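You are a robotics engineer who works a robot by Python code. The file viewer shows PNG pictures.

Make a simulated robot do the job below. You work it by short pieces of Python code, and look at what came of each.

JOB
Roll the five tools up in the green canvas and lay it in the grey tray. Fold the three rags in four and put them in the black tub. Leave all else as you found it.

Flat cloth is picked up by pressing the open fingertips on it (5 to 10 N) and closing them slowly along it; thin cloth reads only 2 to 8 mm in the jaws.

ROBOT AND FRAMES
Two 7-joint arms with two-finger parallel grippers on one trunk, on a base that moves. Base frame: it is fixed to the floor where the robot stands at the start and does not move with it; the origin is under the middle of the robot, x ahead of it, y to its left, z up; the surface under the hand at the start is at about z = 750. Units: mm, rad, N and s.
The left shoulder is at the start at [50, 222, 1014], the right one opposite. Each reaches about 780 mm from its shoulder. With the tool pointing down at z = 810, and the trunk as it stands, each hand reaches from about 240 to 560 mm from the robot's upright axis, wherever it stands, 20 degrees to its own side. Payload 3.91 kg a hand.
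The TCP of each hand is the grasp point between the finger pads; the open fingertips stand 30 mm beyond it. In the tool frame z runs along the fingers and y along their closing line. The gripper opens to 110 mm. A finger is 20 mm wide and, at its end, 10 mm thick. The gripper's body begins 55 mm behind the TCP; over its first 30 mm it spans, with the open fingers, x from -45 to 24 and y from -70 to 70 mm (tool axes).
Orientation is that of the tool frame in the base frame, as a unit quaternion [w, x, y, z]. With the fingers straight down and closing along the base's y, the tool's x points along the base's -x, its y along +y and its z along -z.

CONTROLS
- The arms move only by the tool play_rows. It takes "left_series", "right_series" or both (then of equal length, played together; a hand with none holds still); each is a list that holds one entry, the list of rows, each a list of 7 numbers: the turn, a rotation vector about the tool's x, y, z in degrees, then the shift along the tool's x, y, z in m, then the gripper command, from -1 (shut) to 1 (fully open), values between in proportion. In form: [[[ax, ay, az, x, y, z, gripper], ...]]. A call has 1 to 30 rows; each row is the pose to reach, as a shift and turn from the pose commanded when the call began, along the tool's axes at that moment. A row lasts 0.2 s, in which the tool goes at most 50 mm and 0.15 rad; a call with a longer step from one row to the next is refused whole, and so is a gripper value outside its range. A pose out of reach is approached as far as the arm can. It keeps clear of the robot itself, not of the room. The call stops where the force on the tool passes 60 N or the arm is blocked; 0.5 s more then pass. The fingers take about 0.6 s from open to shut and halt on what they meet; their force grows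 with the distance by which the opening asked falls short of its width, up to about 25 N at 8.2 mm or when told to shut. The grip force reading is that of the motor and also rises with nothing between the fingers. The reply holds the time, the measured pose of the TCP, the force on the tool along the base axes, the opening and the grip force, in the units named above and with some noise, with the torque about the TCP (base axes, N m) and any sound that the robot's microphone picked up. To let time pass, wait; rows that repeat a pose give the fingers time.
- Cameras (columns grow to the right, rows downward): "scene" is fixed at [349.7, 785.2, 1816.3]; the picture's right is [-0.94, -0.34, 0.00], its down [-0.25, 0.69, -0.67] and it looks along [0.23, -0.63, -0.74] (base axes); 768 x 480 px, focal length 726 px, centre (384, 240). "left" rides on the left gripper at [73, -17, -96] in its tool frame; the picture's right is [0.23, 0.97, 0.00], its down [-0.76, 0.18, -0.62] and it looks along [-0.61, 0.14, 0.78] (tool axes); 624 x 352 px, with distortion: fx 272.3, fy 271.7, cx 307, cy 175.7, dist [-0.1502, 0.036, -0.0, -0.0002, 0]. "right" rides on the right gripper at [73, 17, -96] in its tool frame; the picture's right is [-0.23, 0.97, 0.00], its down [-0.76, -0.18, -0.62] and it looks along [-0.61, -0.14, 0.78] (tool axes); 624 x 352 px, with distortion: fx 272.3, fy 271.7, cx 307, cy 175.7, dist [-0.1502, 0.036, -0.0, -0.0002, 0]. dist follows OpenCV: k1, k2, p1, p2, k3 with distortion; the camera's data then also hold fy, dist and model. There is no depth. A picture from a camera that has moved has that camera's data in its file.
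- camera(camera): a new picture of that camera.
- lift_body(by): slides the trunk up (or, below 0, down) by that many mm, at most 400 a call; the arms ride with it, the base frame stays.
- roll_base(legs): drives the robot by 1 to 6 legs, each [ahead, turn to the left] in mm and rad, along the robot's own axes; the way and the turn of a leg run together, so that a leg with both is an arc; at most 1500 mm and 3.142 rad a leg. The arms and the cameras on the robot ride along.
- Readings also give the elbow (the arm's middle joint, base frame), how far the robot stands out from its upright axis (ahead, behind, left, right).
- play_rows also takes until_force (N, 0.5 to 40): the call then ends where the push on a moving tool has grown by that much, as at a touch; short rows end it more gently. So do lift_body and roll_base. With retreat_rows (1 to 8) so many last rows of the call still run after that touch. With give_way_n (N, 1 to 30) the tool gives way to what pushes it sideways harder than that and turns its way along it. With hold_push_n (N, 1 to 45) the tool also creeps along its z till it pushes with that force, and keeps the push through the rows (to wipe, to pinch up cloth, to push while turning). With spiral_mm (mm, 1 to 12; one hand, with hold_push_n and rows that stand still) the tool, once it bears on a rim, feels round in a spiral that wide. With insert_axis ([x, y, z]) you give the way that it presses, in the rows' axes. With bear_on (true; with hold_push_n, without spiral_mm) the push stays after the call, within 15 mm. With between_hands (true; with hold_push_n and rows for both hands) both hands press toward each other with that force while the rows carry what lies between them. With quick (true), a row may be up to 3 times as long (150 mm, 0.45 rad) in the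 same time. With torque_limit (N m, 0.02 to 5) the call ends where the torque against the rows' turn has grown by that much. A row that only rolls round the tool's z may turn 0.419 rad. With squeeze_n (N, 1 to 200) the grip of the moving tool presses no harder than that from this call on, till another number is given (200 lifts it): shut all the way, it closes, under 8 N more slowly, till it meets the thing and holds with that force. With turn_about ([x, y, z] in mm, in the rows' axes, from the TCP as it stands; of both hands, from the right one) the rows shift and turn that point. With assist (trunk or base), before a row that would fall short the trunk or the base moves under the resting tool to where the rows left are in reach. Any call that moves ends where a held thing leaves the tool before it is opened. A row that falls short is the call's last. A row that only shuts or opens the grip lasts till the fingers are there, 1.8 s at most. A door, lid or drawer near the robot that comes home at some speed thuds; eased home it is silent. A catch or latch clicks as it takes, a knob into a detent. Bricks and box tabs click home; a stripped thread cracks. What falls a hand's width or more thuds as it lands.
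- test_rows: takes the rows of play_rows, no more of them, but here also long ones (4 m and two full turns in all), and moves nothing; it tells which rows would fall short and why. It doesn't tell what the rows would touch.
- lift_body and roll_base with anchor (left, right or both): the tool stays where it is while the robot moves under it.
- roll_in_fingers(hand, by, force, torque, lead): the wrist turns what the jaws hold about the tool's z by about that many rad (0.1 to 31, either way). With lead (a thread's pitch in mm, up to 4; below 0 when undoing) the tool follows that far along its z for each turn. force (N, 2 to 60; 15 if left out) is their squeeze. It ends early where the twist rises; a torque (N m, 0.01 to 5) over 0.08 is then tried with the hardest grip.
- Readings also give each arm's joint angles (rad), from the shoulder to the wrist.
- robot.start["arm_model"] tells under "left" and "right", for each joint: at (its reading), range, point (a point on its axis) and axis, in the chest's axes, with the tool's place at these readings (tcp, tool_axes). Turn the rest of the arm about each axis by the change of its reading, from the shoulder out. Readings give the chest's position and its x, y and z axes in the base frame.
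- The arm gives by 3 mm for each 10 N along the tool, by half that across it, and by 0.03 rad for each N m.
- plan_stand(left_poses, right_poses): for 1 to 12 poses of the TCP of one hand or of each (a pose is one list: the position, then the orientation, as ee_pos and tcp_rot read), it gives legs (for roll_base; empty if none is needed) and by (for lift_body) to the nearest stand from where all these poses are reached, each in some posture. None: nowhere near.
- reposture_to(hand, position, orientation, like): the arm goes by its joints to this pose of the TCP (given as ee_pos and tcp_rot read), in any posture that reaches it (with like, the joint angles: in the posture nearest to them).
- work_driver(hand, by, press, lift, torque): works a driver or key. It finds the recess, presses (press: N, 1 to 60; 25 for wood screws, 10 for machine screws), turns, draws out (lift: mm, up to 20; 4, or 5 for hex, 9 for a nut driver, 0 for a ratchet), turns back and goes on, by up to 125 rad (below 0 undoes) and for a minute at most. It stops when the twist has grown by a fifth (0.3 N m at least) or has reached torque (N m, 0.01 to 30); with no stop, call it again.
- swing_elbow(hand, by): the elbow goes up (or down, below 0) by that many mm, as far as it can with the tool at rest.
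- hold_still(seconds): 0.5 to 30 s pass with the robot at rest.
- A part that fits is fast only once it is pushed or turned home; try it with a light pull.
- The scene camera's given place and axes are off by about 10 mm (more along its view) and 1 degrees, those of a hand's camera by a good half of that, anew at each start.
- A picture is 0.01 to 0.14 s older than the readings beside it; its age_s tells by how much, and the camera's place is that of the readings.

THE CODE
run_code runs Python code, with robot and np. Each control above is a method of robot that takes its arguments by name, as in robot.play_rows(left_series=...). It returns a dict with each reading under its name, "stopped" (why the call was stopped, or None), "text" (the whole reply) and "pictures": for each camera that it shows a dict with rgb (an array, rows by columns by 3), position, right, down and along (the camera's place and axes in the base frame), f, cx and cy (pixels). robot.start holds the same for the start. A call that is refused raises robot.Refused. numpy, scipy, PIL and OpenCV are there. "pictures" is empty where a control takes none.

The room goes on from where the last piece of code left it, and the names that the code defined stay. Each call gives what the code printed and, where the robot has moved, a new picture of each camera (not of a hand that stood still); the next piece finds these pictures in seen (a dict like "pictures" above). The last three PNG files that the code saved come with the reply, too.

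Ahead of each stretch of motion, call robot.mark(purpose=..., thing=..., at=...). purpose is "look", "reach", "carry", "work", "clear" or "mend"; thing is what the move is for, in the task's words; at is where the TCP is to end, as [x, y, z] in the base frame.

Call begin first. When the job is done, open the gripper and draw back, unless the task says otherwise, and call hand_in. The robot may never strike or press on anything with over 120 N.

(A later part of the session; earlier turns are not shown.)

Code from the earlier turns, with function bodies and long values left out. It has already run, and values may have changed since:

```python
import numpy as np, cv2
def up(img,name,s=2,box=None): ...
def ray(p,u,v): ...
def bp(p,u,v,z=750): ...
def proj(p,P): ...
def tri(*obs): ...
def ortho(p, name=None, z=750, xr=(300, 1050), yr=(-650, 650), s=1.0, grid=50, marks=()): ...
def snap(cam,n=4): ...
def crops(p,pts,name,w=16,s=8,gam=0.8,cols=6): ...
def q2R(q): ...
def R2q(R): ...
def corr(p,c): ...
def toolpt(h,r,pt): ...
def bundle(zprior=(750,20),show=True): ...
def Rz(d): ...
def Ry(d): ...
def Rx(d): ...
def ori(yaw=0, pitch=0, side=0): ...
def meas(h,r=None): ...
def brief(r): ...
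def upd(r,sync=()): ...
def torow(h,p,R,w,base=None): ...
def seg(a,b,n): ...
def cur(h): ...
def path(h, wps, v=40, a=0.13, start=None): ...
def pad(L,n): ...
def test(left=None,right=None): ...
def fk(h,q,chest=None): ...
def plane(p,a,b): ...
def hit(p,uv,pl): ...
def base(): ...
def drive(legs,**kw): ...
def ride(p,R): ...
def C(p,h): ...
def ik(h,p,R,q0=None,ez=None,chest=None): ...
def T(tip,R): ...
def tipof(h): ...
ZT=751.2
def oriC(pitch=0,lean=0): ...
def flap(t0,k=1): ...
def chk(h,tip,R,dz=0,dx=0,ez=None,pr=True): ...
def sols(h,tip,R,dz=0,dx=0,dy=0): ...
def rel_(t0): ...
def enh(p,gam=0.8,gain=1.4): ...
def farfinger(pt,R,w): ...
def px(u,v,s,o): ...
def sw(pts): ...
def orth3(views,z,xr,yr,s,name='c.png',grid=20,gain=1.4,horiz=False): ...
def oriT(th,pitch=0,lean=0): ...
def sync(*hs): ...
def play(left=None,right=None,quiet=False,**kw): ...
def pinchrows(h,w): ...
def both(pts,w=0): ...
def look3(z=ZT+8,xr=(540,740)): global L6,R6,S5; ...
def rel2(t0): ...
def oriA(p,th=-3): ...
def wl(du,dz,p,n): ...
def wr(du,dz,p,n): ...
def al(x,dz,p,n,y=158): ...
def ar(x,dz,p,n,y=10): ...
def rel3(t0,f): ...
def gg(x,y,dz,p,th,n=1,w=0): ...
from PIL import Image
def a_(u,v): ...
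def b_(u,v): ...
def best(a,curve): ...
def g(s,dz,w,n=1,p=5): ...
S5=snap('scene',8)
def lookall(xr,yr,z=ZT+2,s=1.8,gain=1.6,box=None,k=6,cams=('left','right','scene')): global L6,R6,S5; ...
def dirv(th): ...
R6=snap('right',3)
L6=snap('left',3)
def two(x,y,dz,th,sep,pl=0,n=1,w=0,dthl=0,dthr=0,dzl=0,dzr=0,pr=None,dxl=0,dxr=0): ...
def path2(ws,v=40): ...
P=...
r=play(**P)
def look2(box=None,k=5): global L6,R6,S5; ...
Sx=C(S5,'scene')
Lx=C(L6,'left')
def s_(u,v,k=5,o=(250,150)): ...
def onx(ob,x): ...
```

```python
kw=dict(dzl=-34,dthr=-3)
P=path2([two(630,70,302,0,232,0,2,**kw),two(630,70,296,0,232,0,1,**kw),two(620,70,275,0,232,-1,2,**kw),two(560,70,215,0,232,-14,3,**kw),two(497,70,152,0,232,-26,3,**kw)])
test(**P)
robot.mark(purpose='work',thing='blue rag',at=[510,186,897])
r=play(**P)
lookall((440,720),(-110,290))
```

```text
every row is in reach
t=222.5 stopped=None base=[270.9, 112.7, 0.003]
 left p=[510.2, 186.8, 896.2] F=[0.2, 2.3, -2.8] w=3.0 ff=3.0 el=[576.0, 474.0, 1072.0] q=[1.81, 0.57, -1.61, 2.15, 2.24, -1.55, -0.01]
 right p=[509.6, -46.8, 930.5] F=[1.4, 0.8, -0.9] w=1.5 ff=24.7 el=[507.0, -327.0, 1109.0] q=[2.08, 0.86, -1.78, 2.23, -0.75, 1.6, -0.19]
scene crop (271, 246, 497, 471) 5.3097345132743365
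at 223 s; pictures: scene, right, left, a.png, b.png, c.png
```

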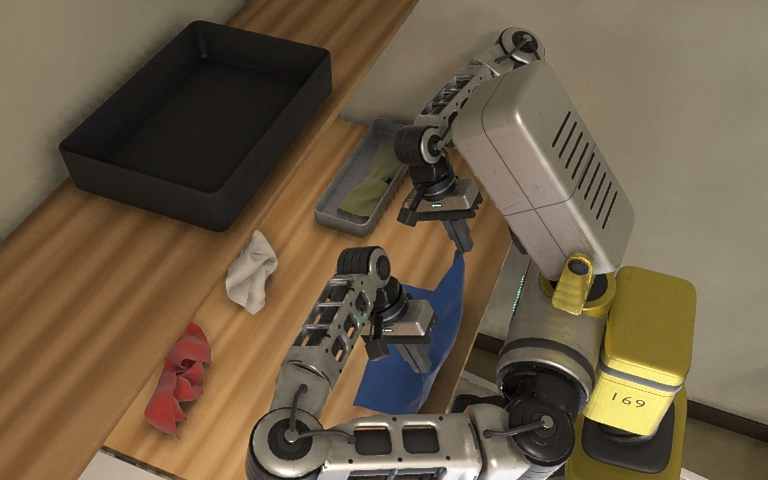

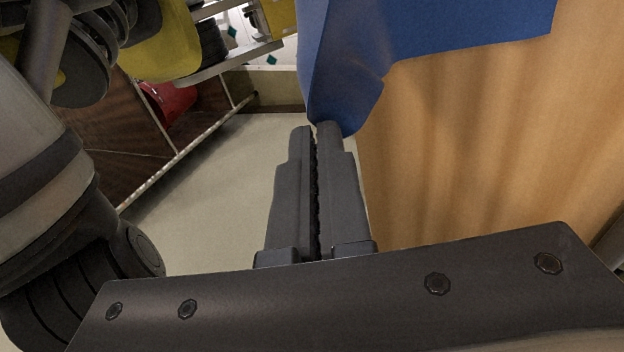

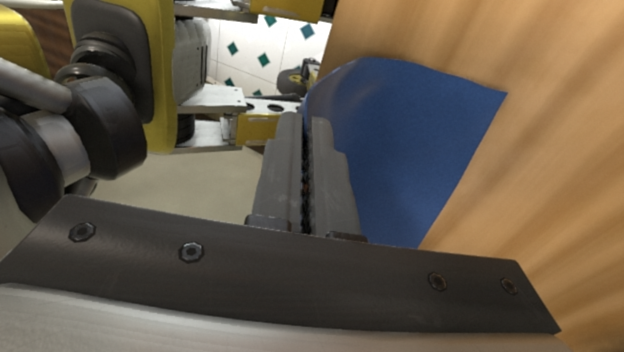

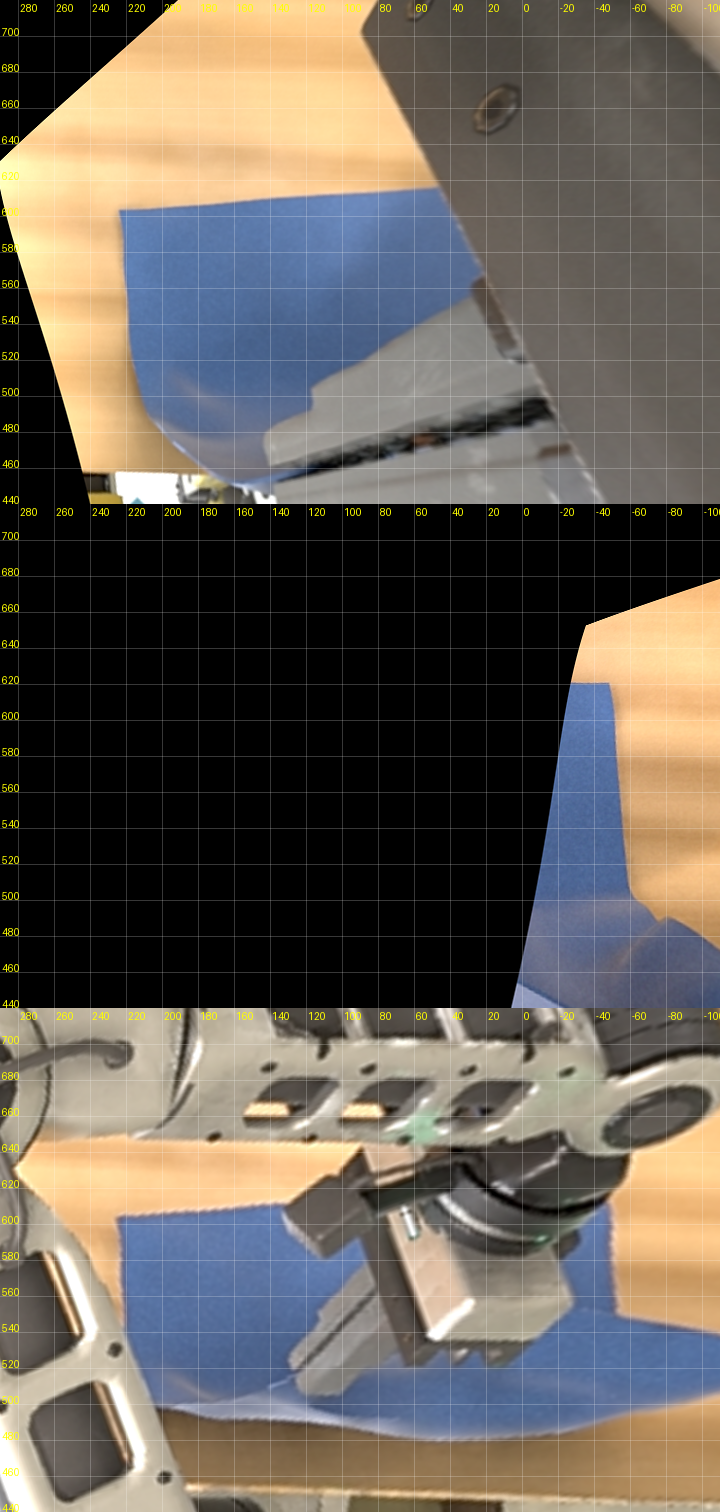

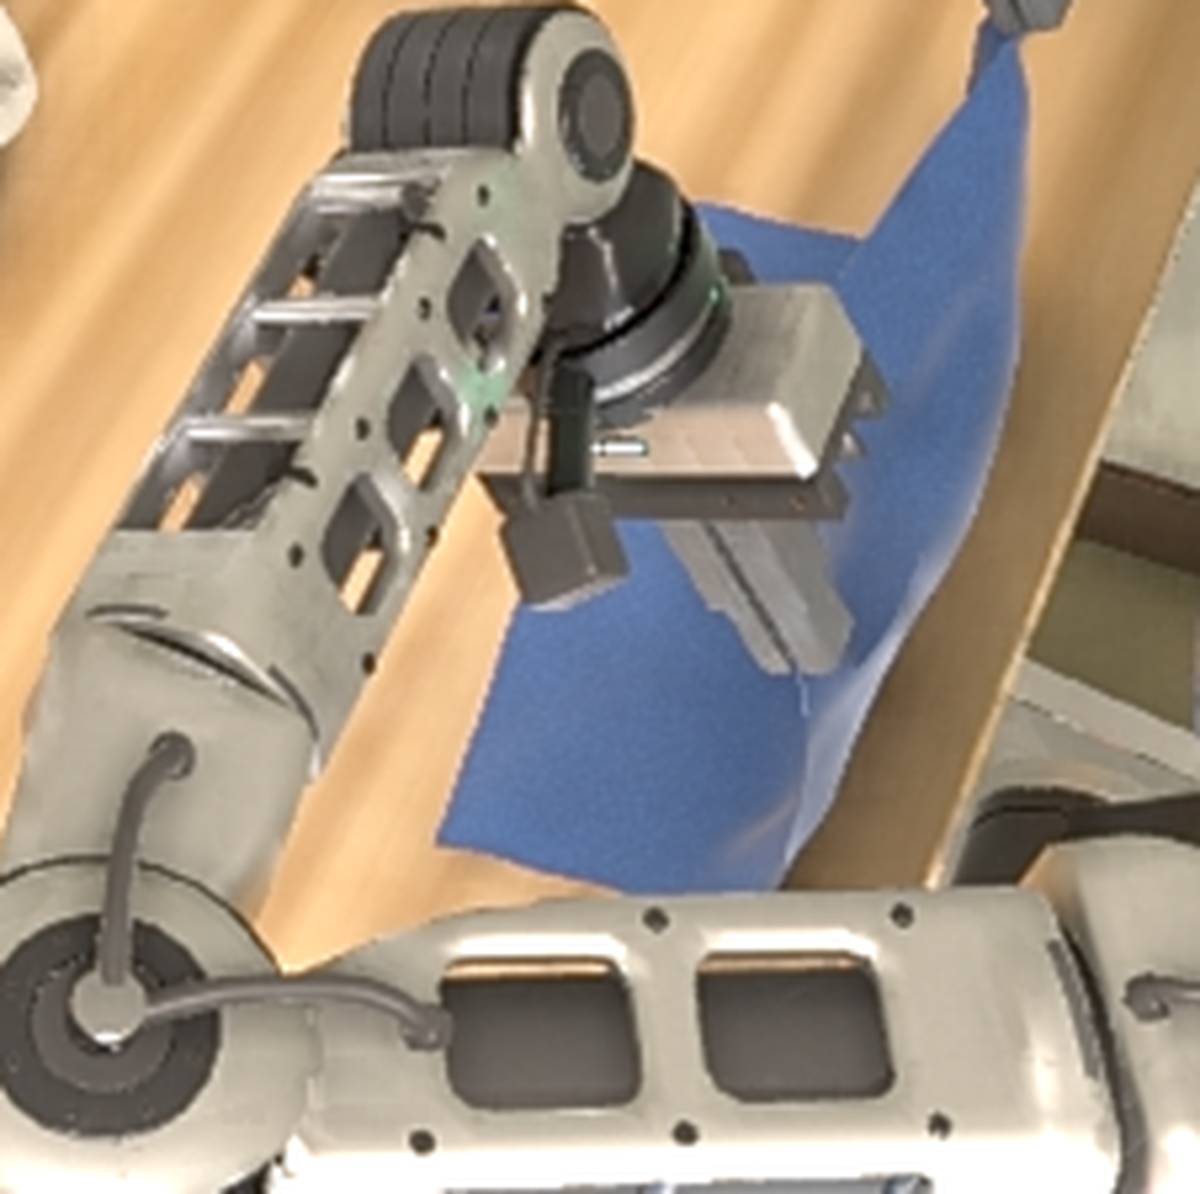

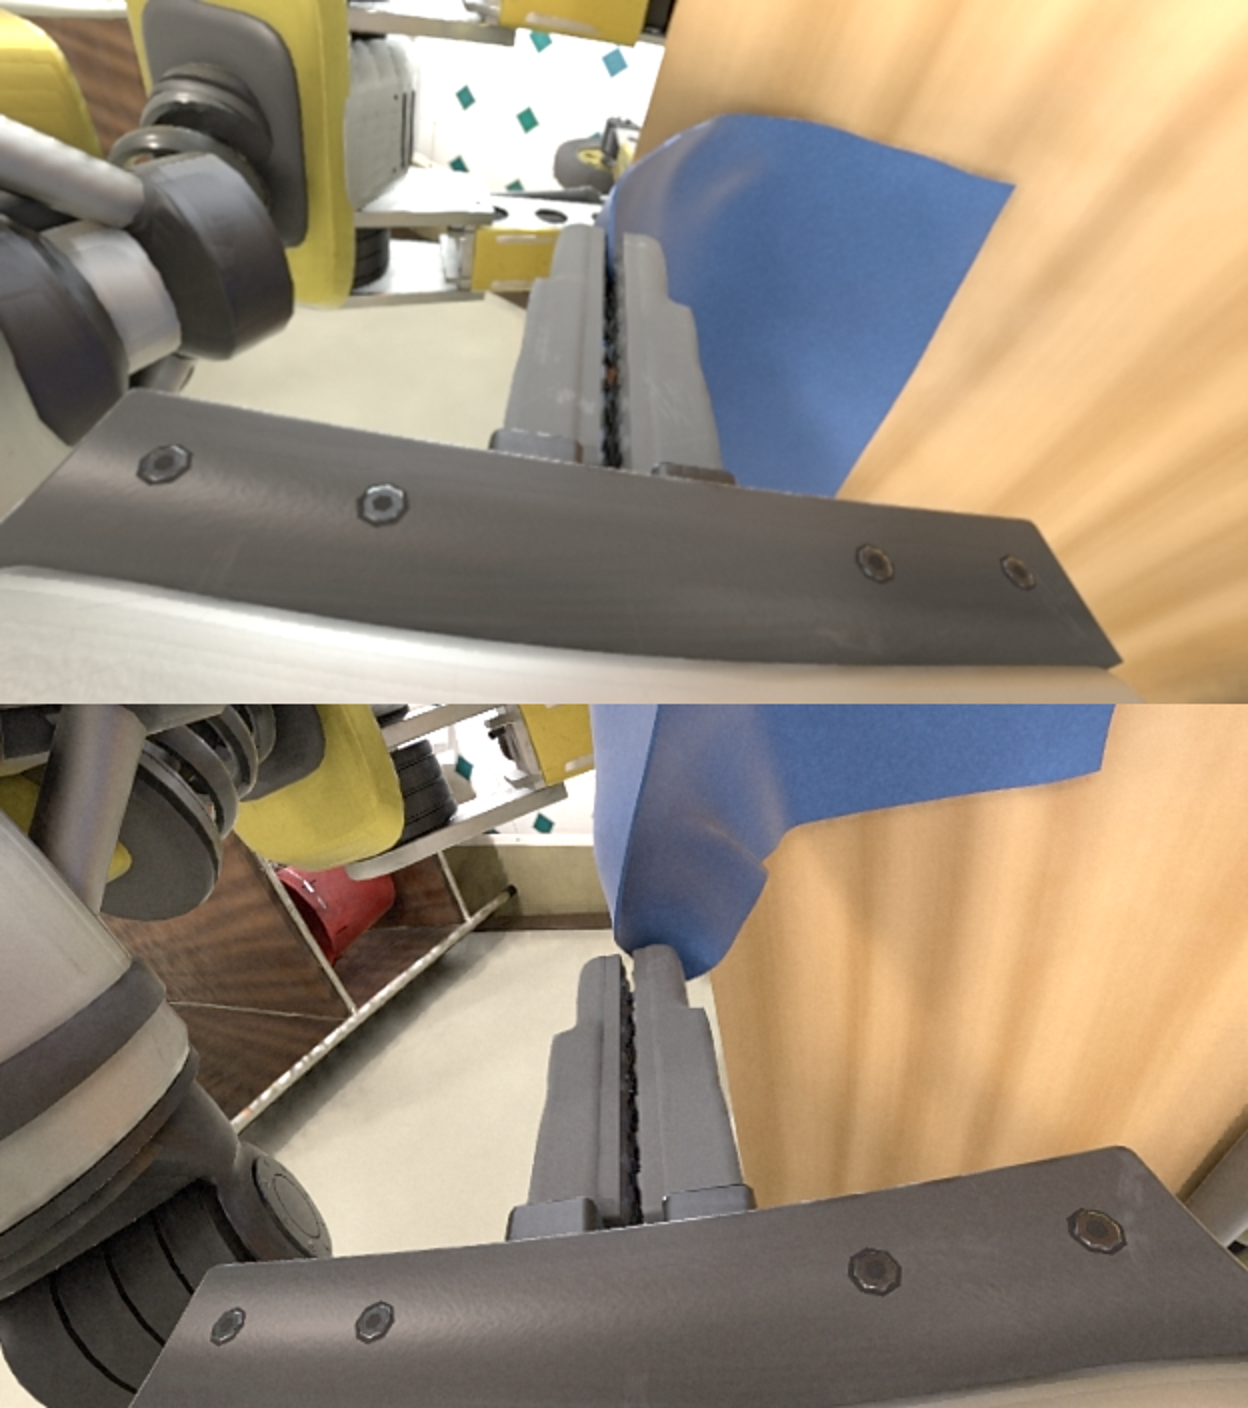

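```python
def lr(l,r_,pl=-26,n=1,wl=0,wr=0,thl=3,thr=1,pr=None): return gg(*l,pl,thl,n,wl),gg(*r_,pl if pr is None else pr,thr,n,wr)
P=path2([lr((470,192,92),(483,-49,140),n=2),lr((490,194,78),(512,-48,116),n=1),lr((522,197,46),(566,-47,64),n=3),lr((550,199,14),(608,-46,17),n=3),lr((555,199,10),(615,-46,10),n=1)])
test(**P)
robot.mark(purpose='work',thing='blue rag',at=[568,200,788])
r=play(**P)
lookall((440,720),(-110,290))
```

```text
every row is in reach
t=225.3 stopped=None base=[270.9, 112.7, 0.003]
 left p=[568.8, 200.6, 787.7] F=[0.1, 2.4, -0.3] w=3.0 ff=3.3 el=[581.0, 478.0, 1015.0] q=[1.61, 0.58, -1.79, 1.97, 1.97, -1.46, -0.2]
 right p=[627.2, -45.4, 787.4] F=[0.8, -0.5, 0.9] w=1.5 ff=24.8 el=[568.0, -280.0, 1042.0] q=[1.73, 0.65, -1.95, 1.78, -1.1, 1.5, -0.56]
scene crop (271, 246, 497, 471) 5.3097345132743365
at 226 s; pictures: scene, right, left, a.png, b.png, c.png
```

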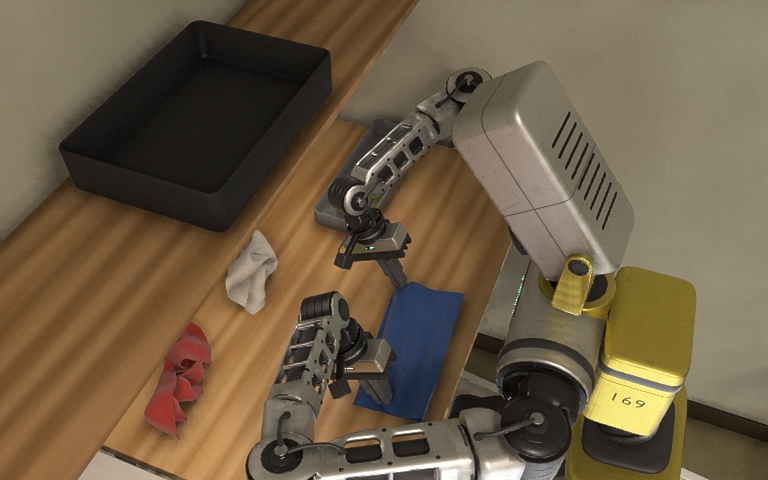

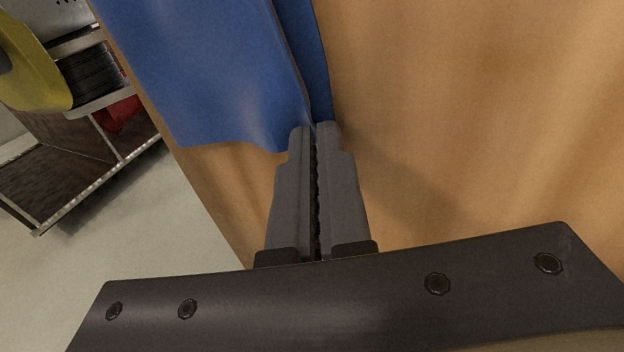

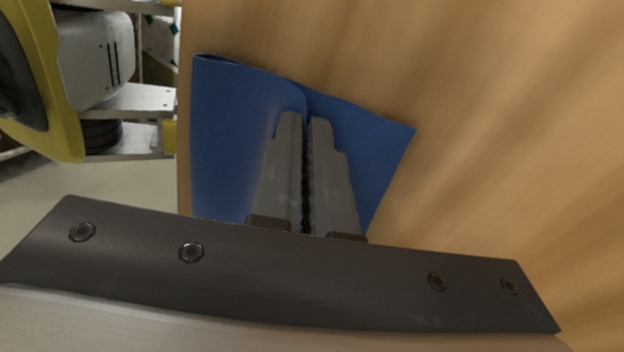

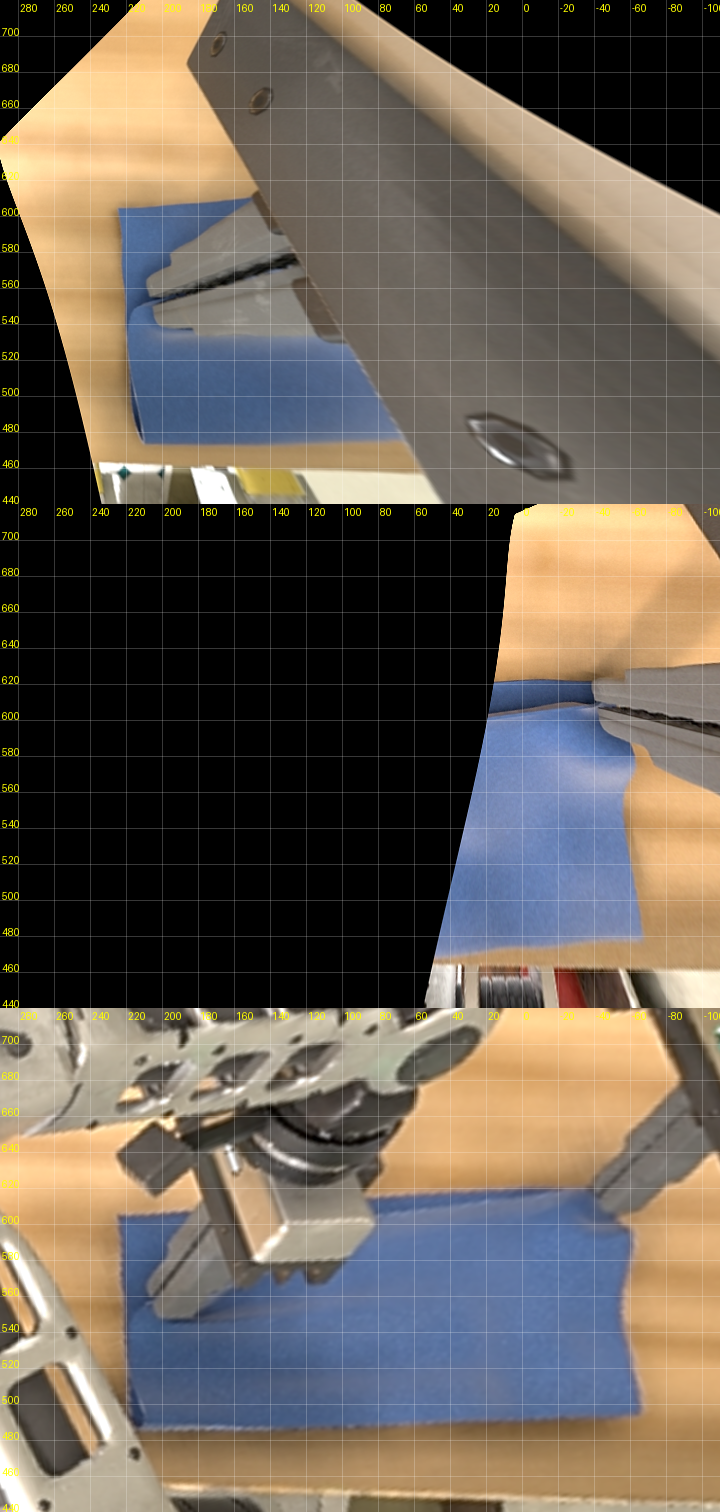

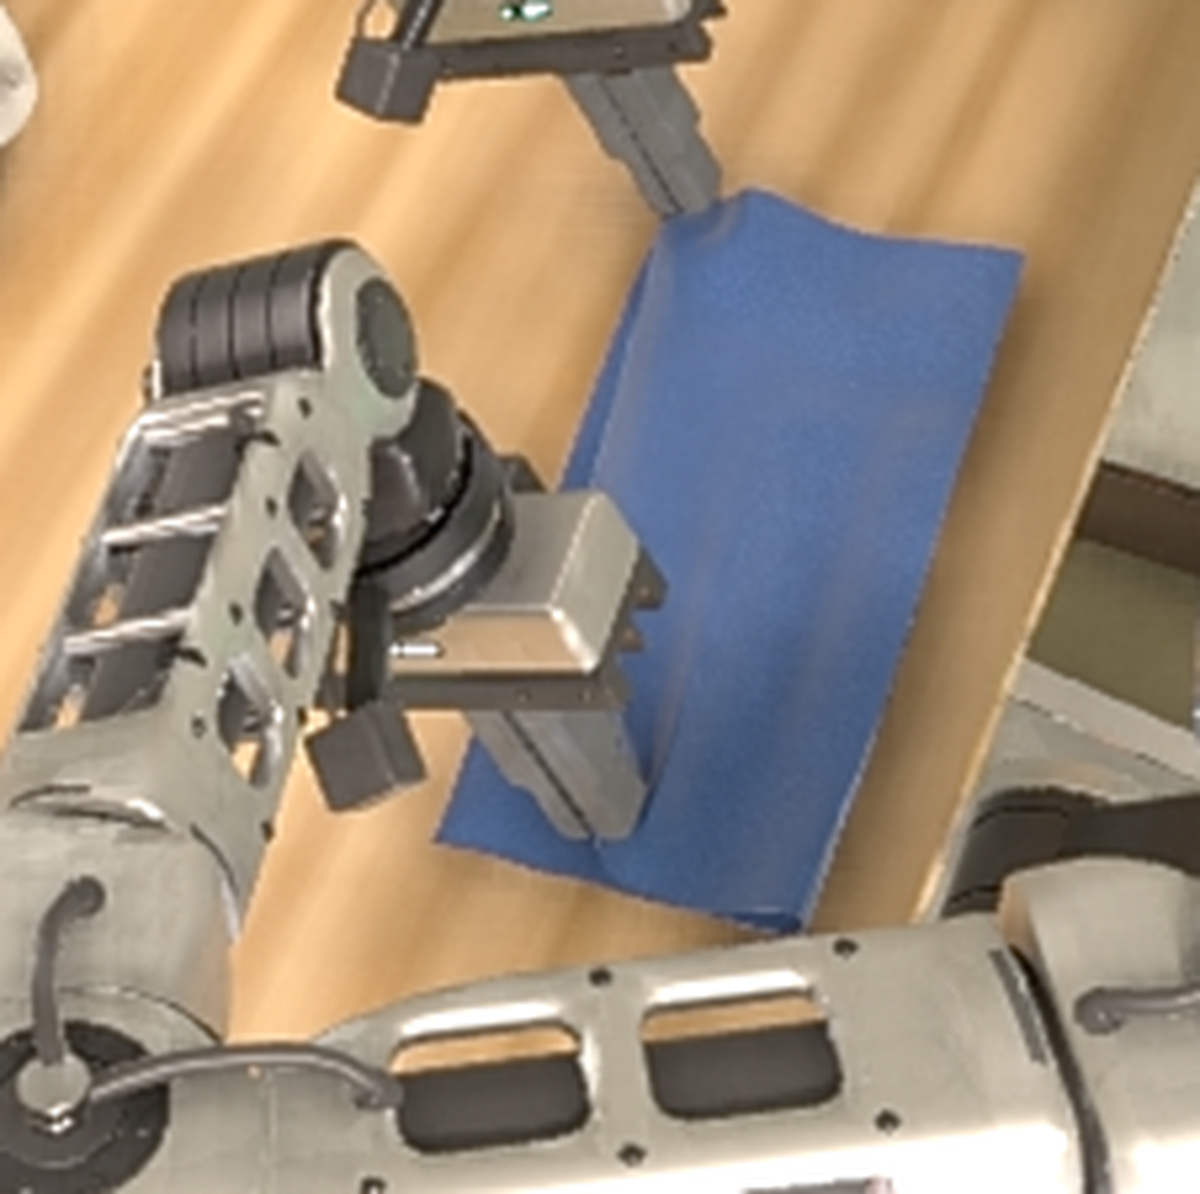

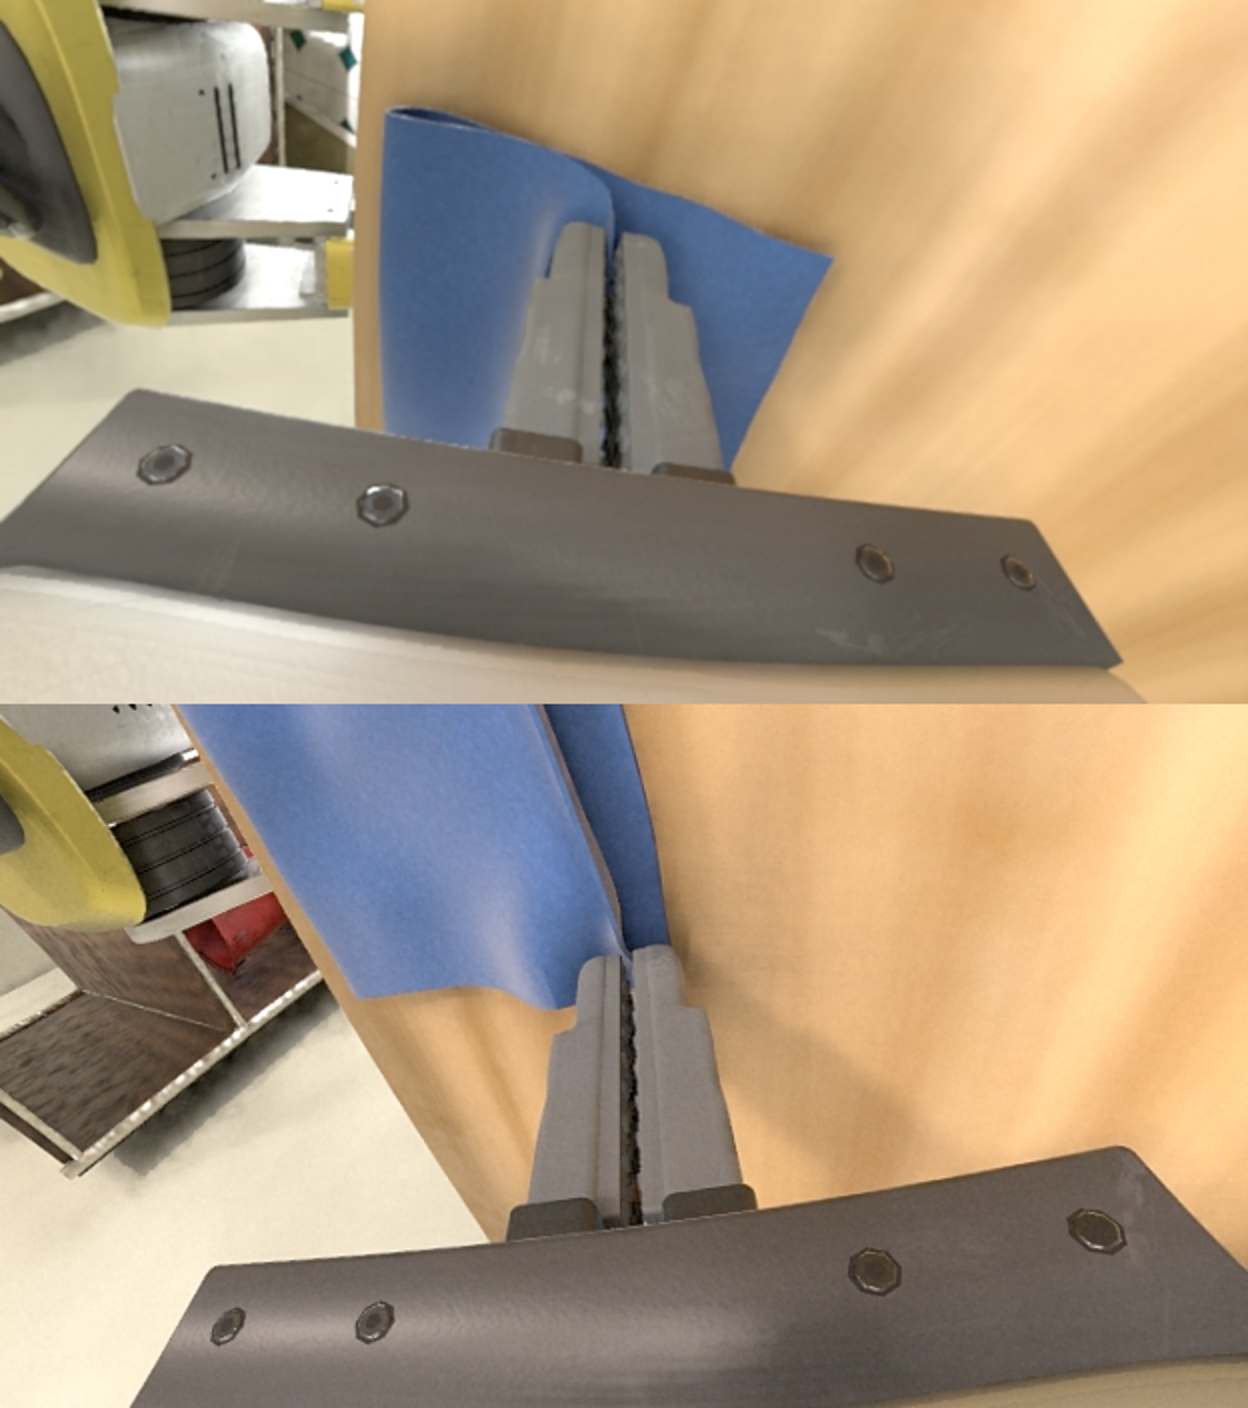

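```python
P=path2([lr((555,200,11),(620,-46,11),n=2,wl=13,wr=13),lr((585,201,17),(635,-46,24),pl=-36,n=2,wl=14,wr=16),lr((622,203,26),(655,-48,45),pl=-40,pr=-30,n=2,wl=16,wr=20),lr((640,225,70),(650,-50,75),pl=-22,pr=-15,n=3,wl=24,wr=30)])
test(**P)
robot.mark(purpose='clear',thing='blue rag',at=[651,225,849])
r=play(**P)
lookall((440,720),(-110,290))
```

```text
every row is in reach
t=227.9 stopped=None base=[270.9, 112.7, 0.003]
 left p=[652.4, 225.8, 849.6] F=[1.2, 3.7, -3.6] w=24.0 ff=0.0 el=[578.0, 477.0, 1050.0] q=[1.74, 0.58, -1.74, 1.71, 2.04, -1.64, -0.41]
 right p=[657.6, -49.8, 854.7] F=[0.4, -0.6, 0.1] w=29.5 ff=0.0 el=[553.0, -289.0, 1083.0] q=[1.9, 0.69, -1.9, 1.82, -1.12, 1.53, -0.54]
scene crop (271, 246, 497, 471) 5.3097345132743365
at 228 s; pictures: scene, right, left, a.png, b.png, c.png
```

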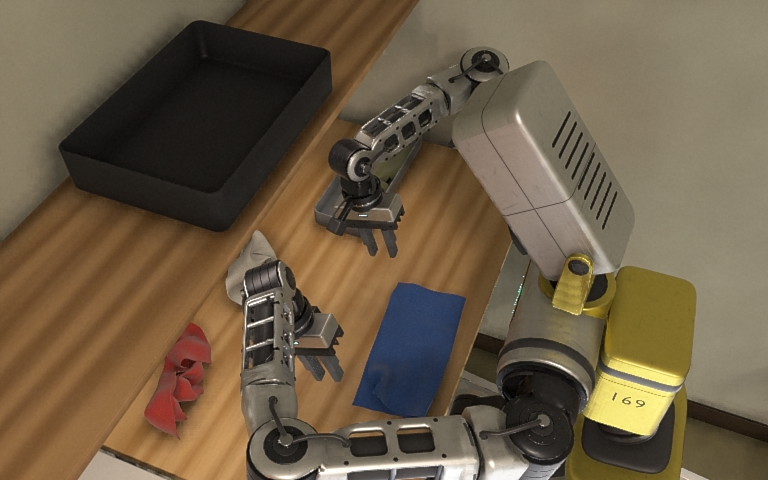

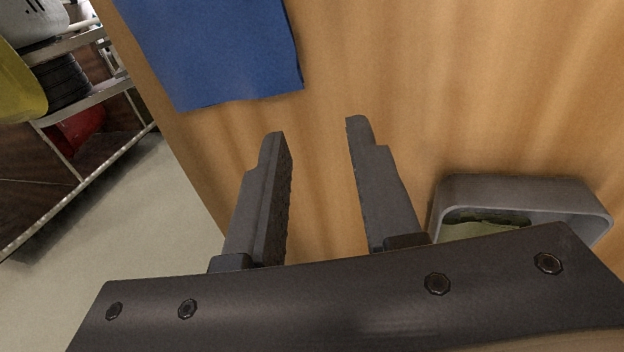

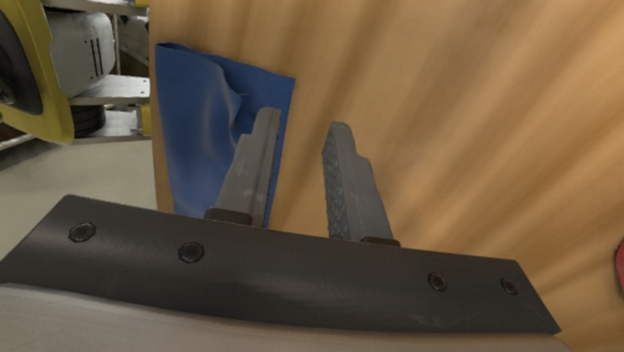

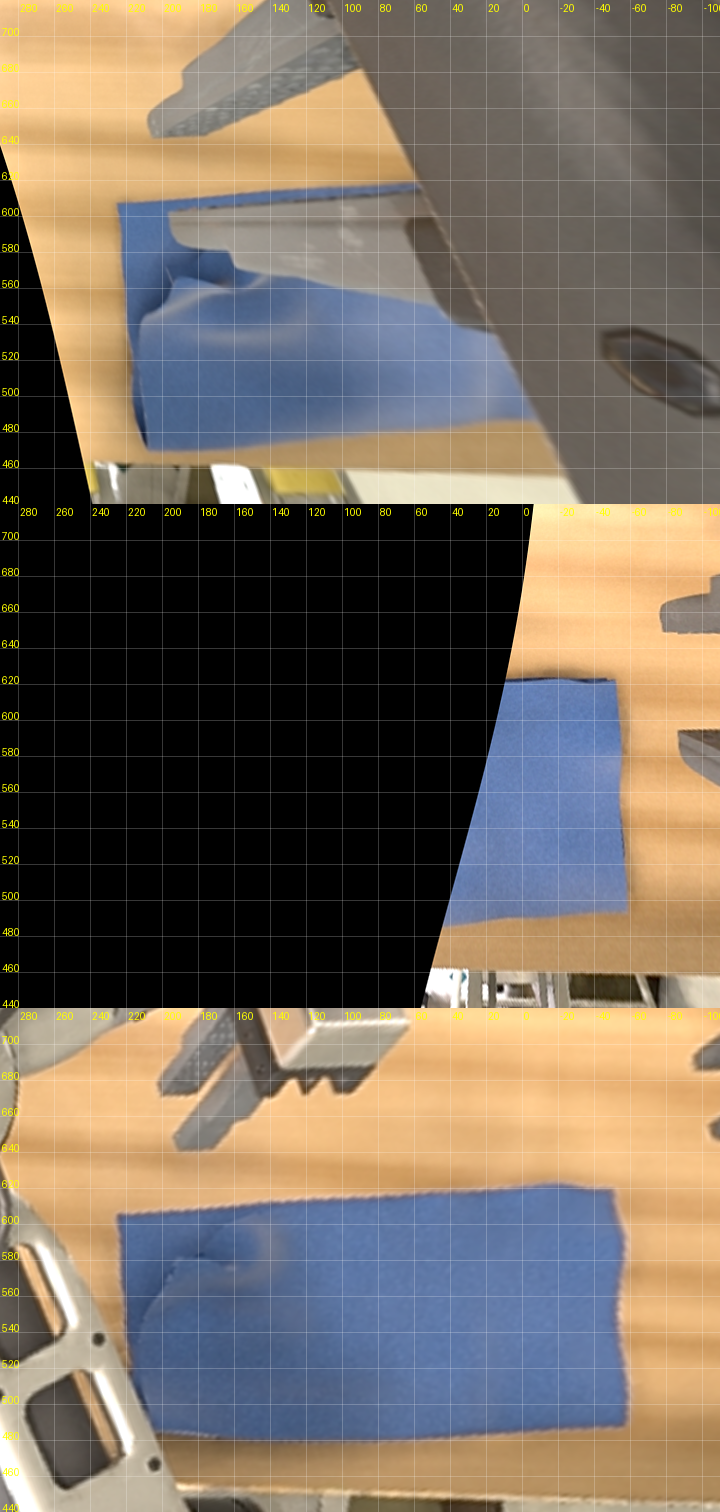

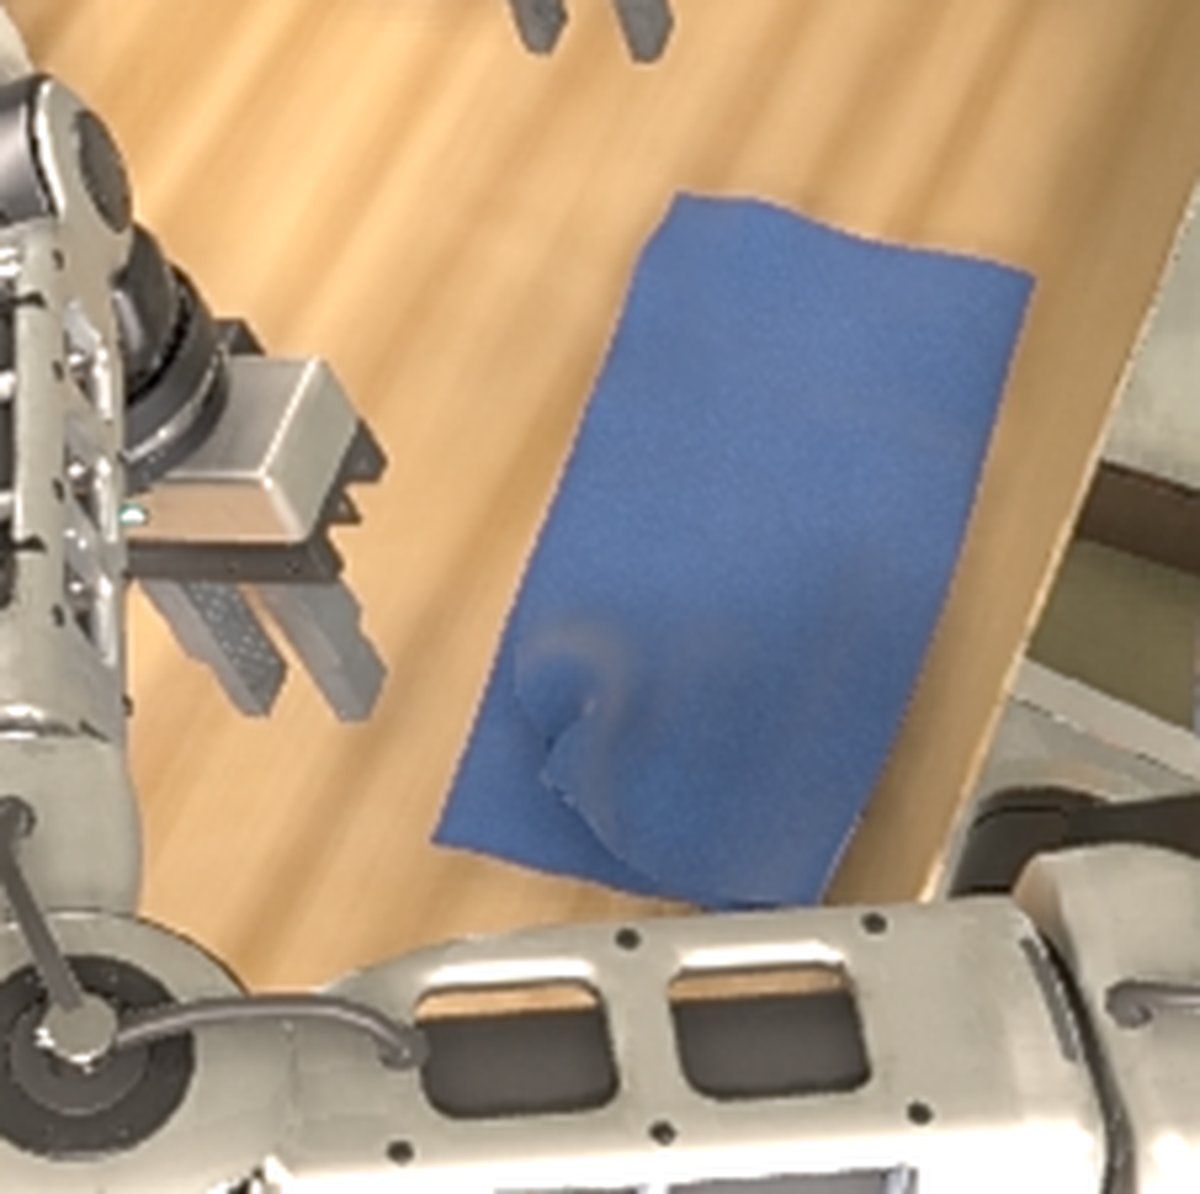

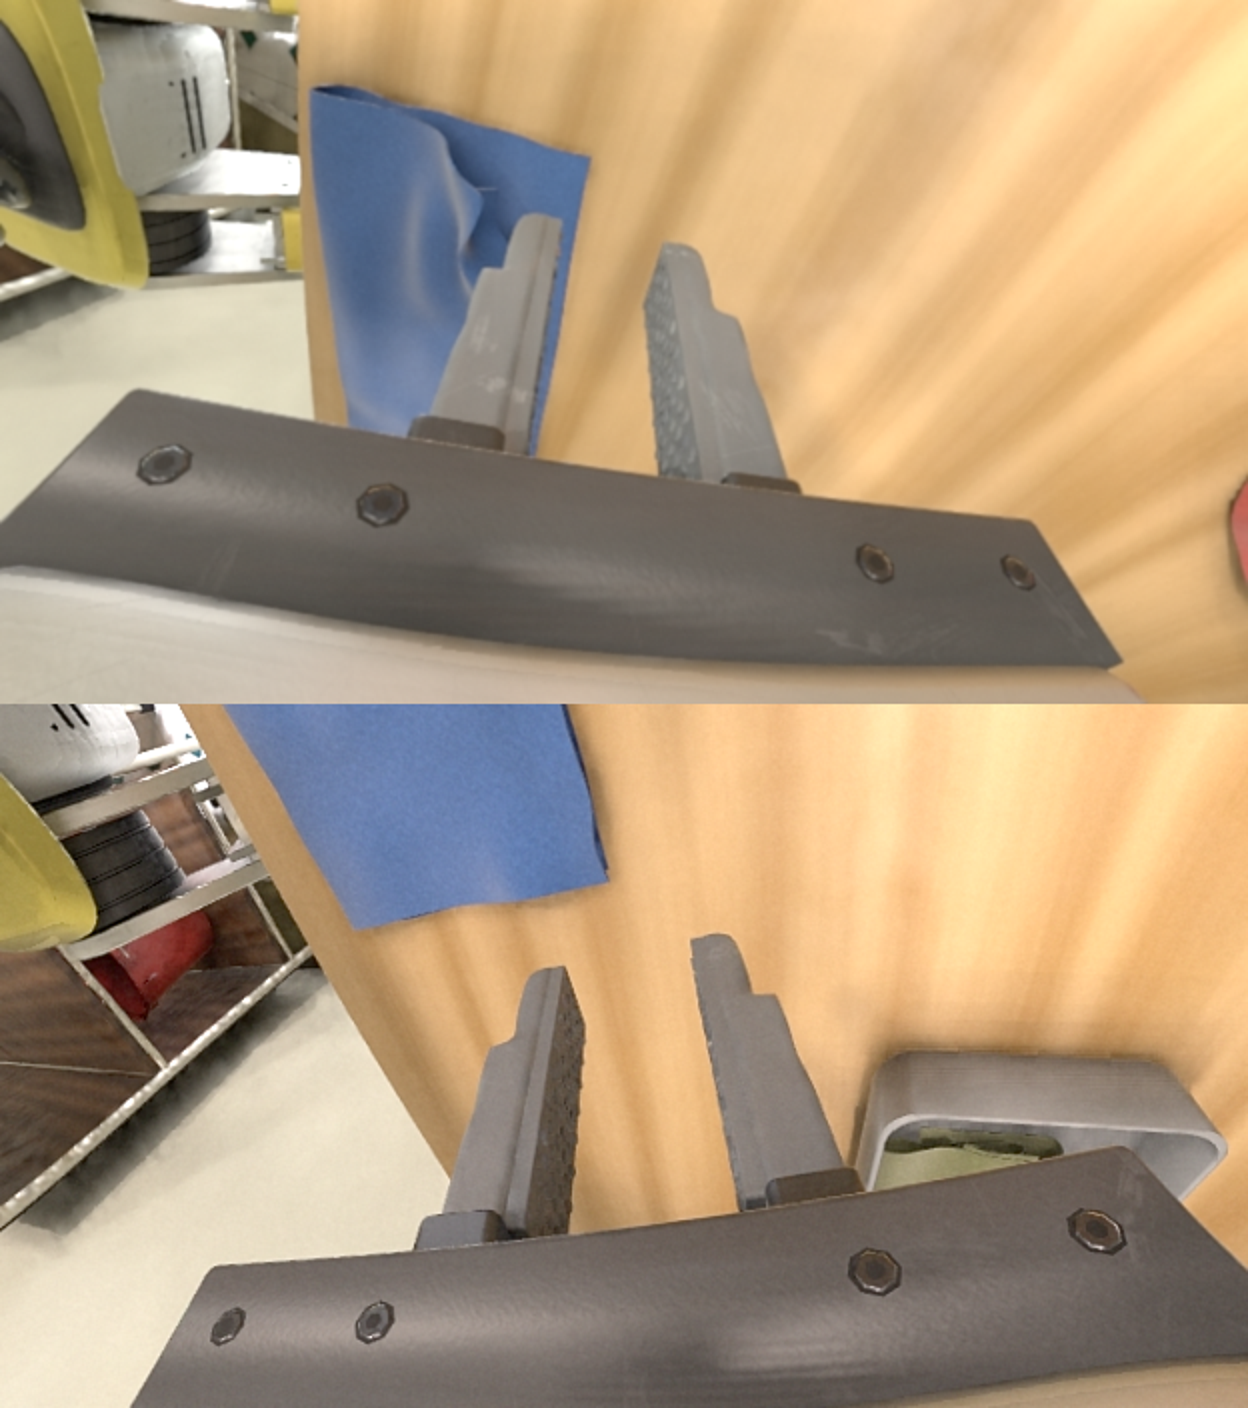

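```python
L6=snap('left',16);S5=snap('scene',16)
def stretch(p,box,name,k):
    a=np.asarray(p['rgb'])[box[1]:box[3],box[0]:box[2]].astype(float)
    m=a[...,2]>a[...,0]*1.0 if (a[...,2]>a[...,0]).mean()>0.1 else np.ones(a.shape[:2],bool)
    g=a.mean(2);lo,hi=np.percentile(g[m],[0.3,99.7]);b=np.clip((a-lo*0.7)/(hi*1.15-lo*0.7),0,1)**0.85*255
    up(b,name,k)
stretch(L6,(190,35,310,170),'a.png',9);stretch(S5,(348,350,408,420),'b.png',16)
```

```text
at 228 s; pictures: a.png, b.png
```

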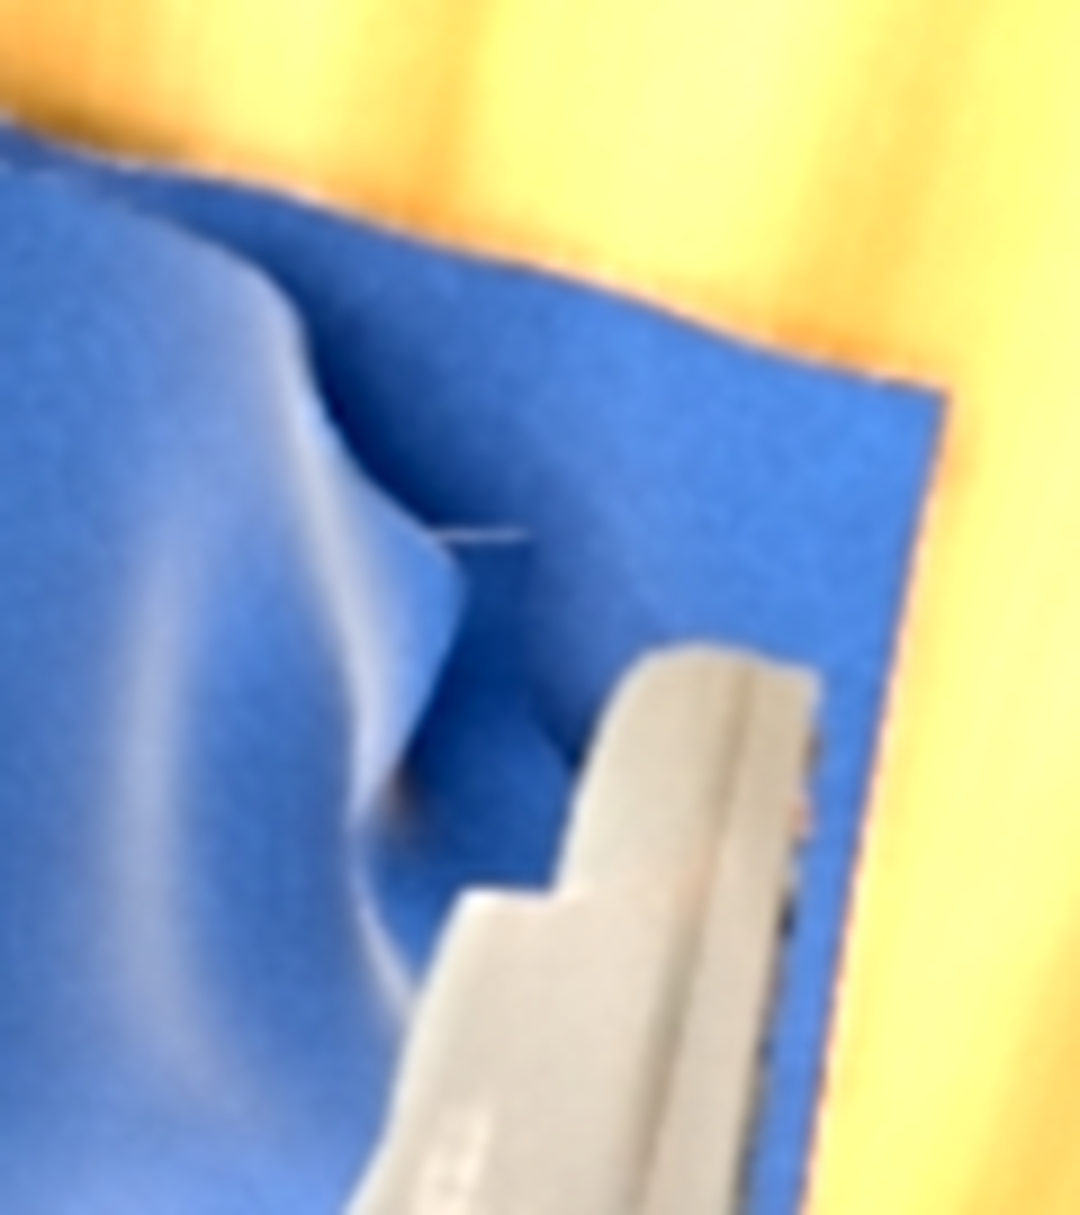

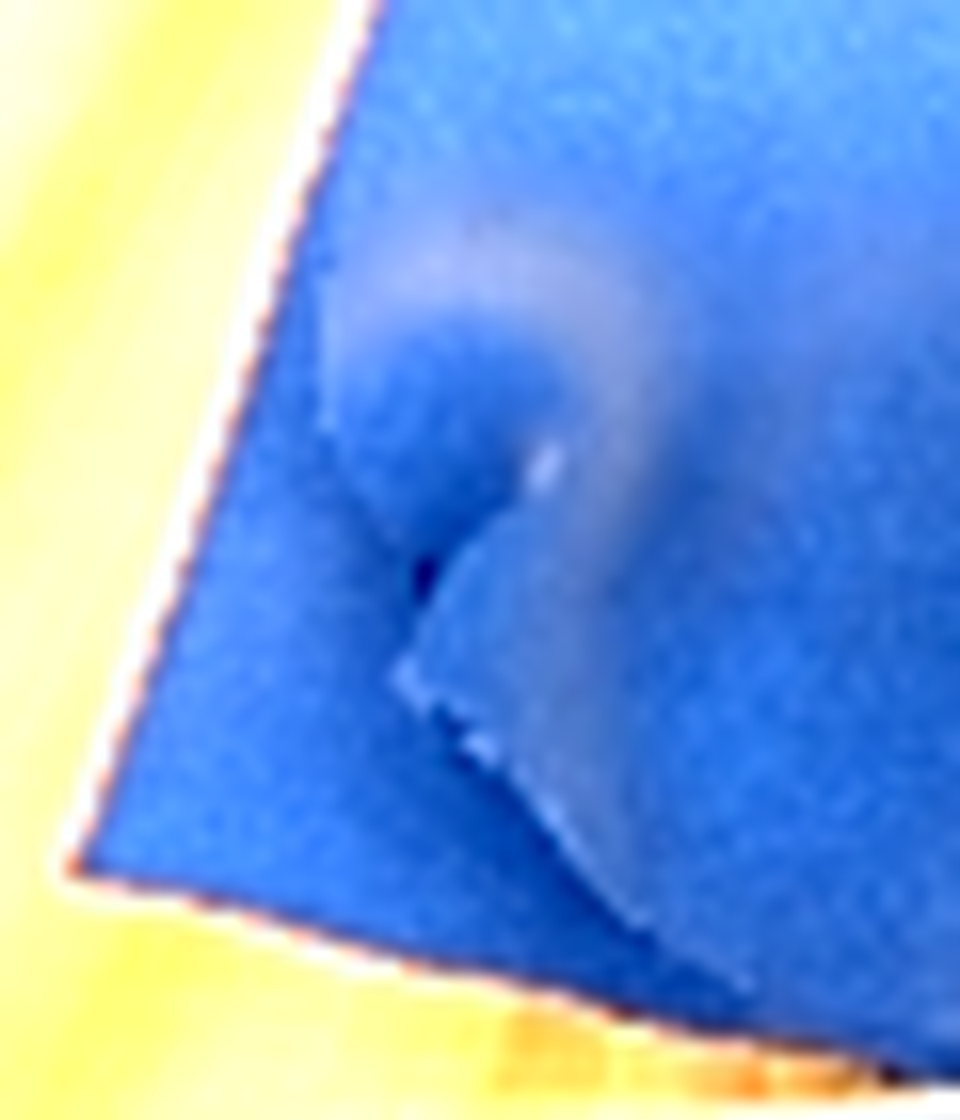

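```python
Sx=C(S5,'scene')
up(enh(S5,0.55,2.2)['rgb'],'a.png',4,(40,5,350,245))
ortho(enh(Sx,0.55,2.2),'b.png',z=1227,xr=(680,1060),yr=(-200,320),s=2,grid=20)
ortho(enh(Sx,0.55,2.2),'c.png',z=1162,xr=(680,1100),yr=(-260,320),s=2,grid=20)
```

```text
at 228 s; pictures: a.png, b.png, c.png
```

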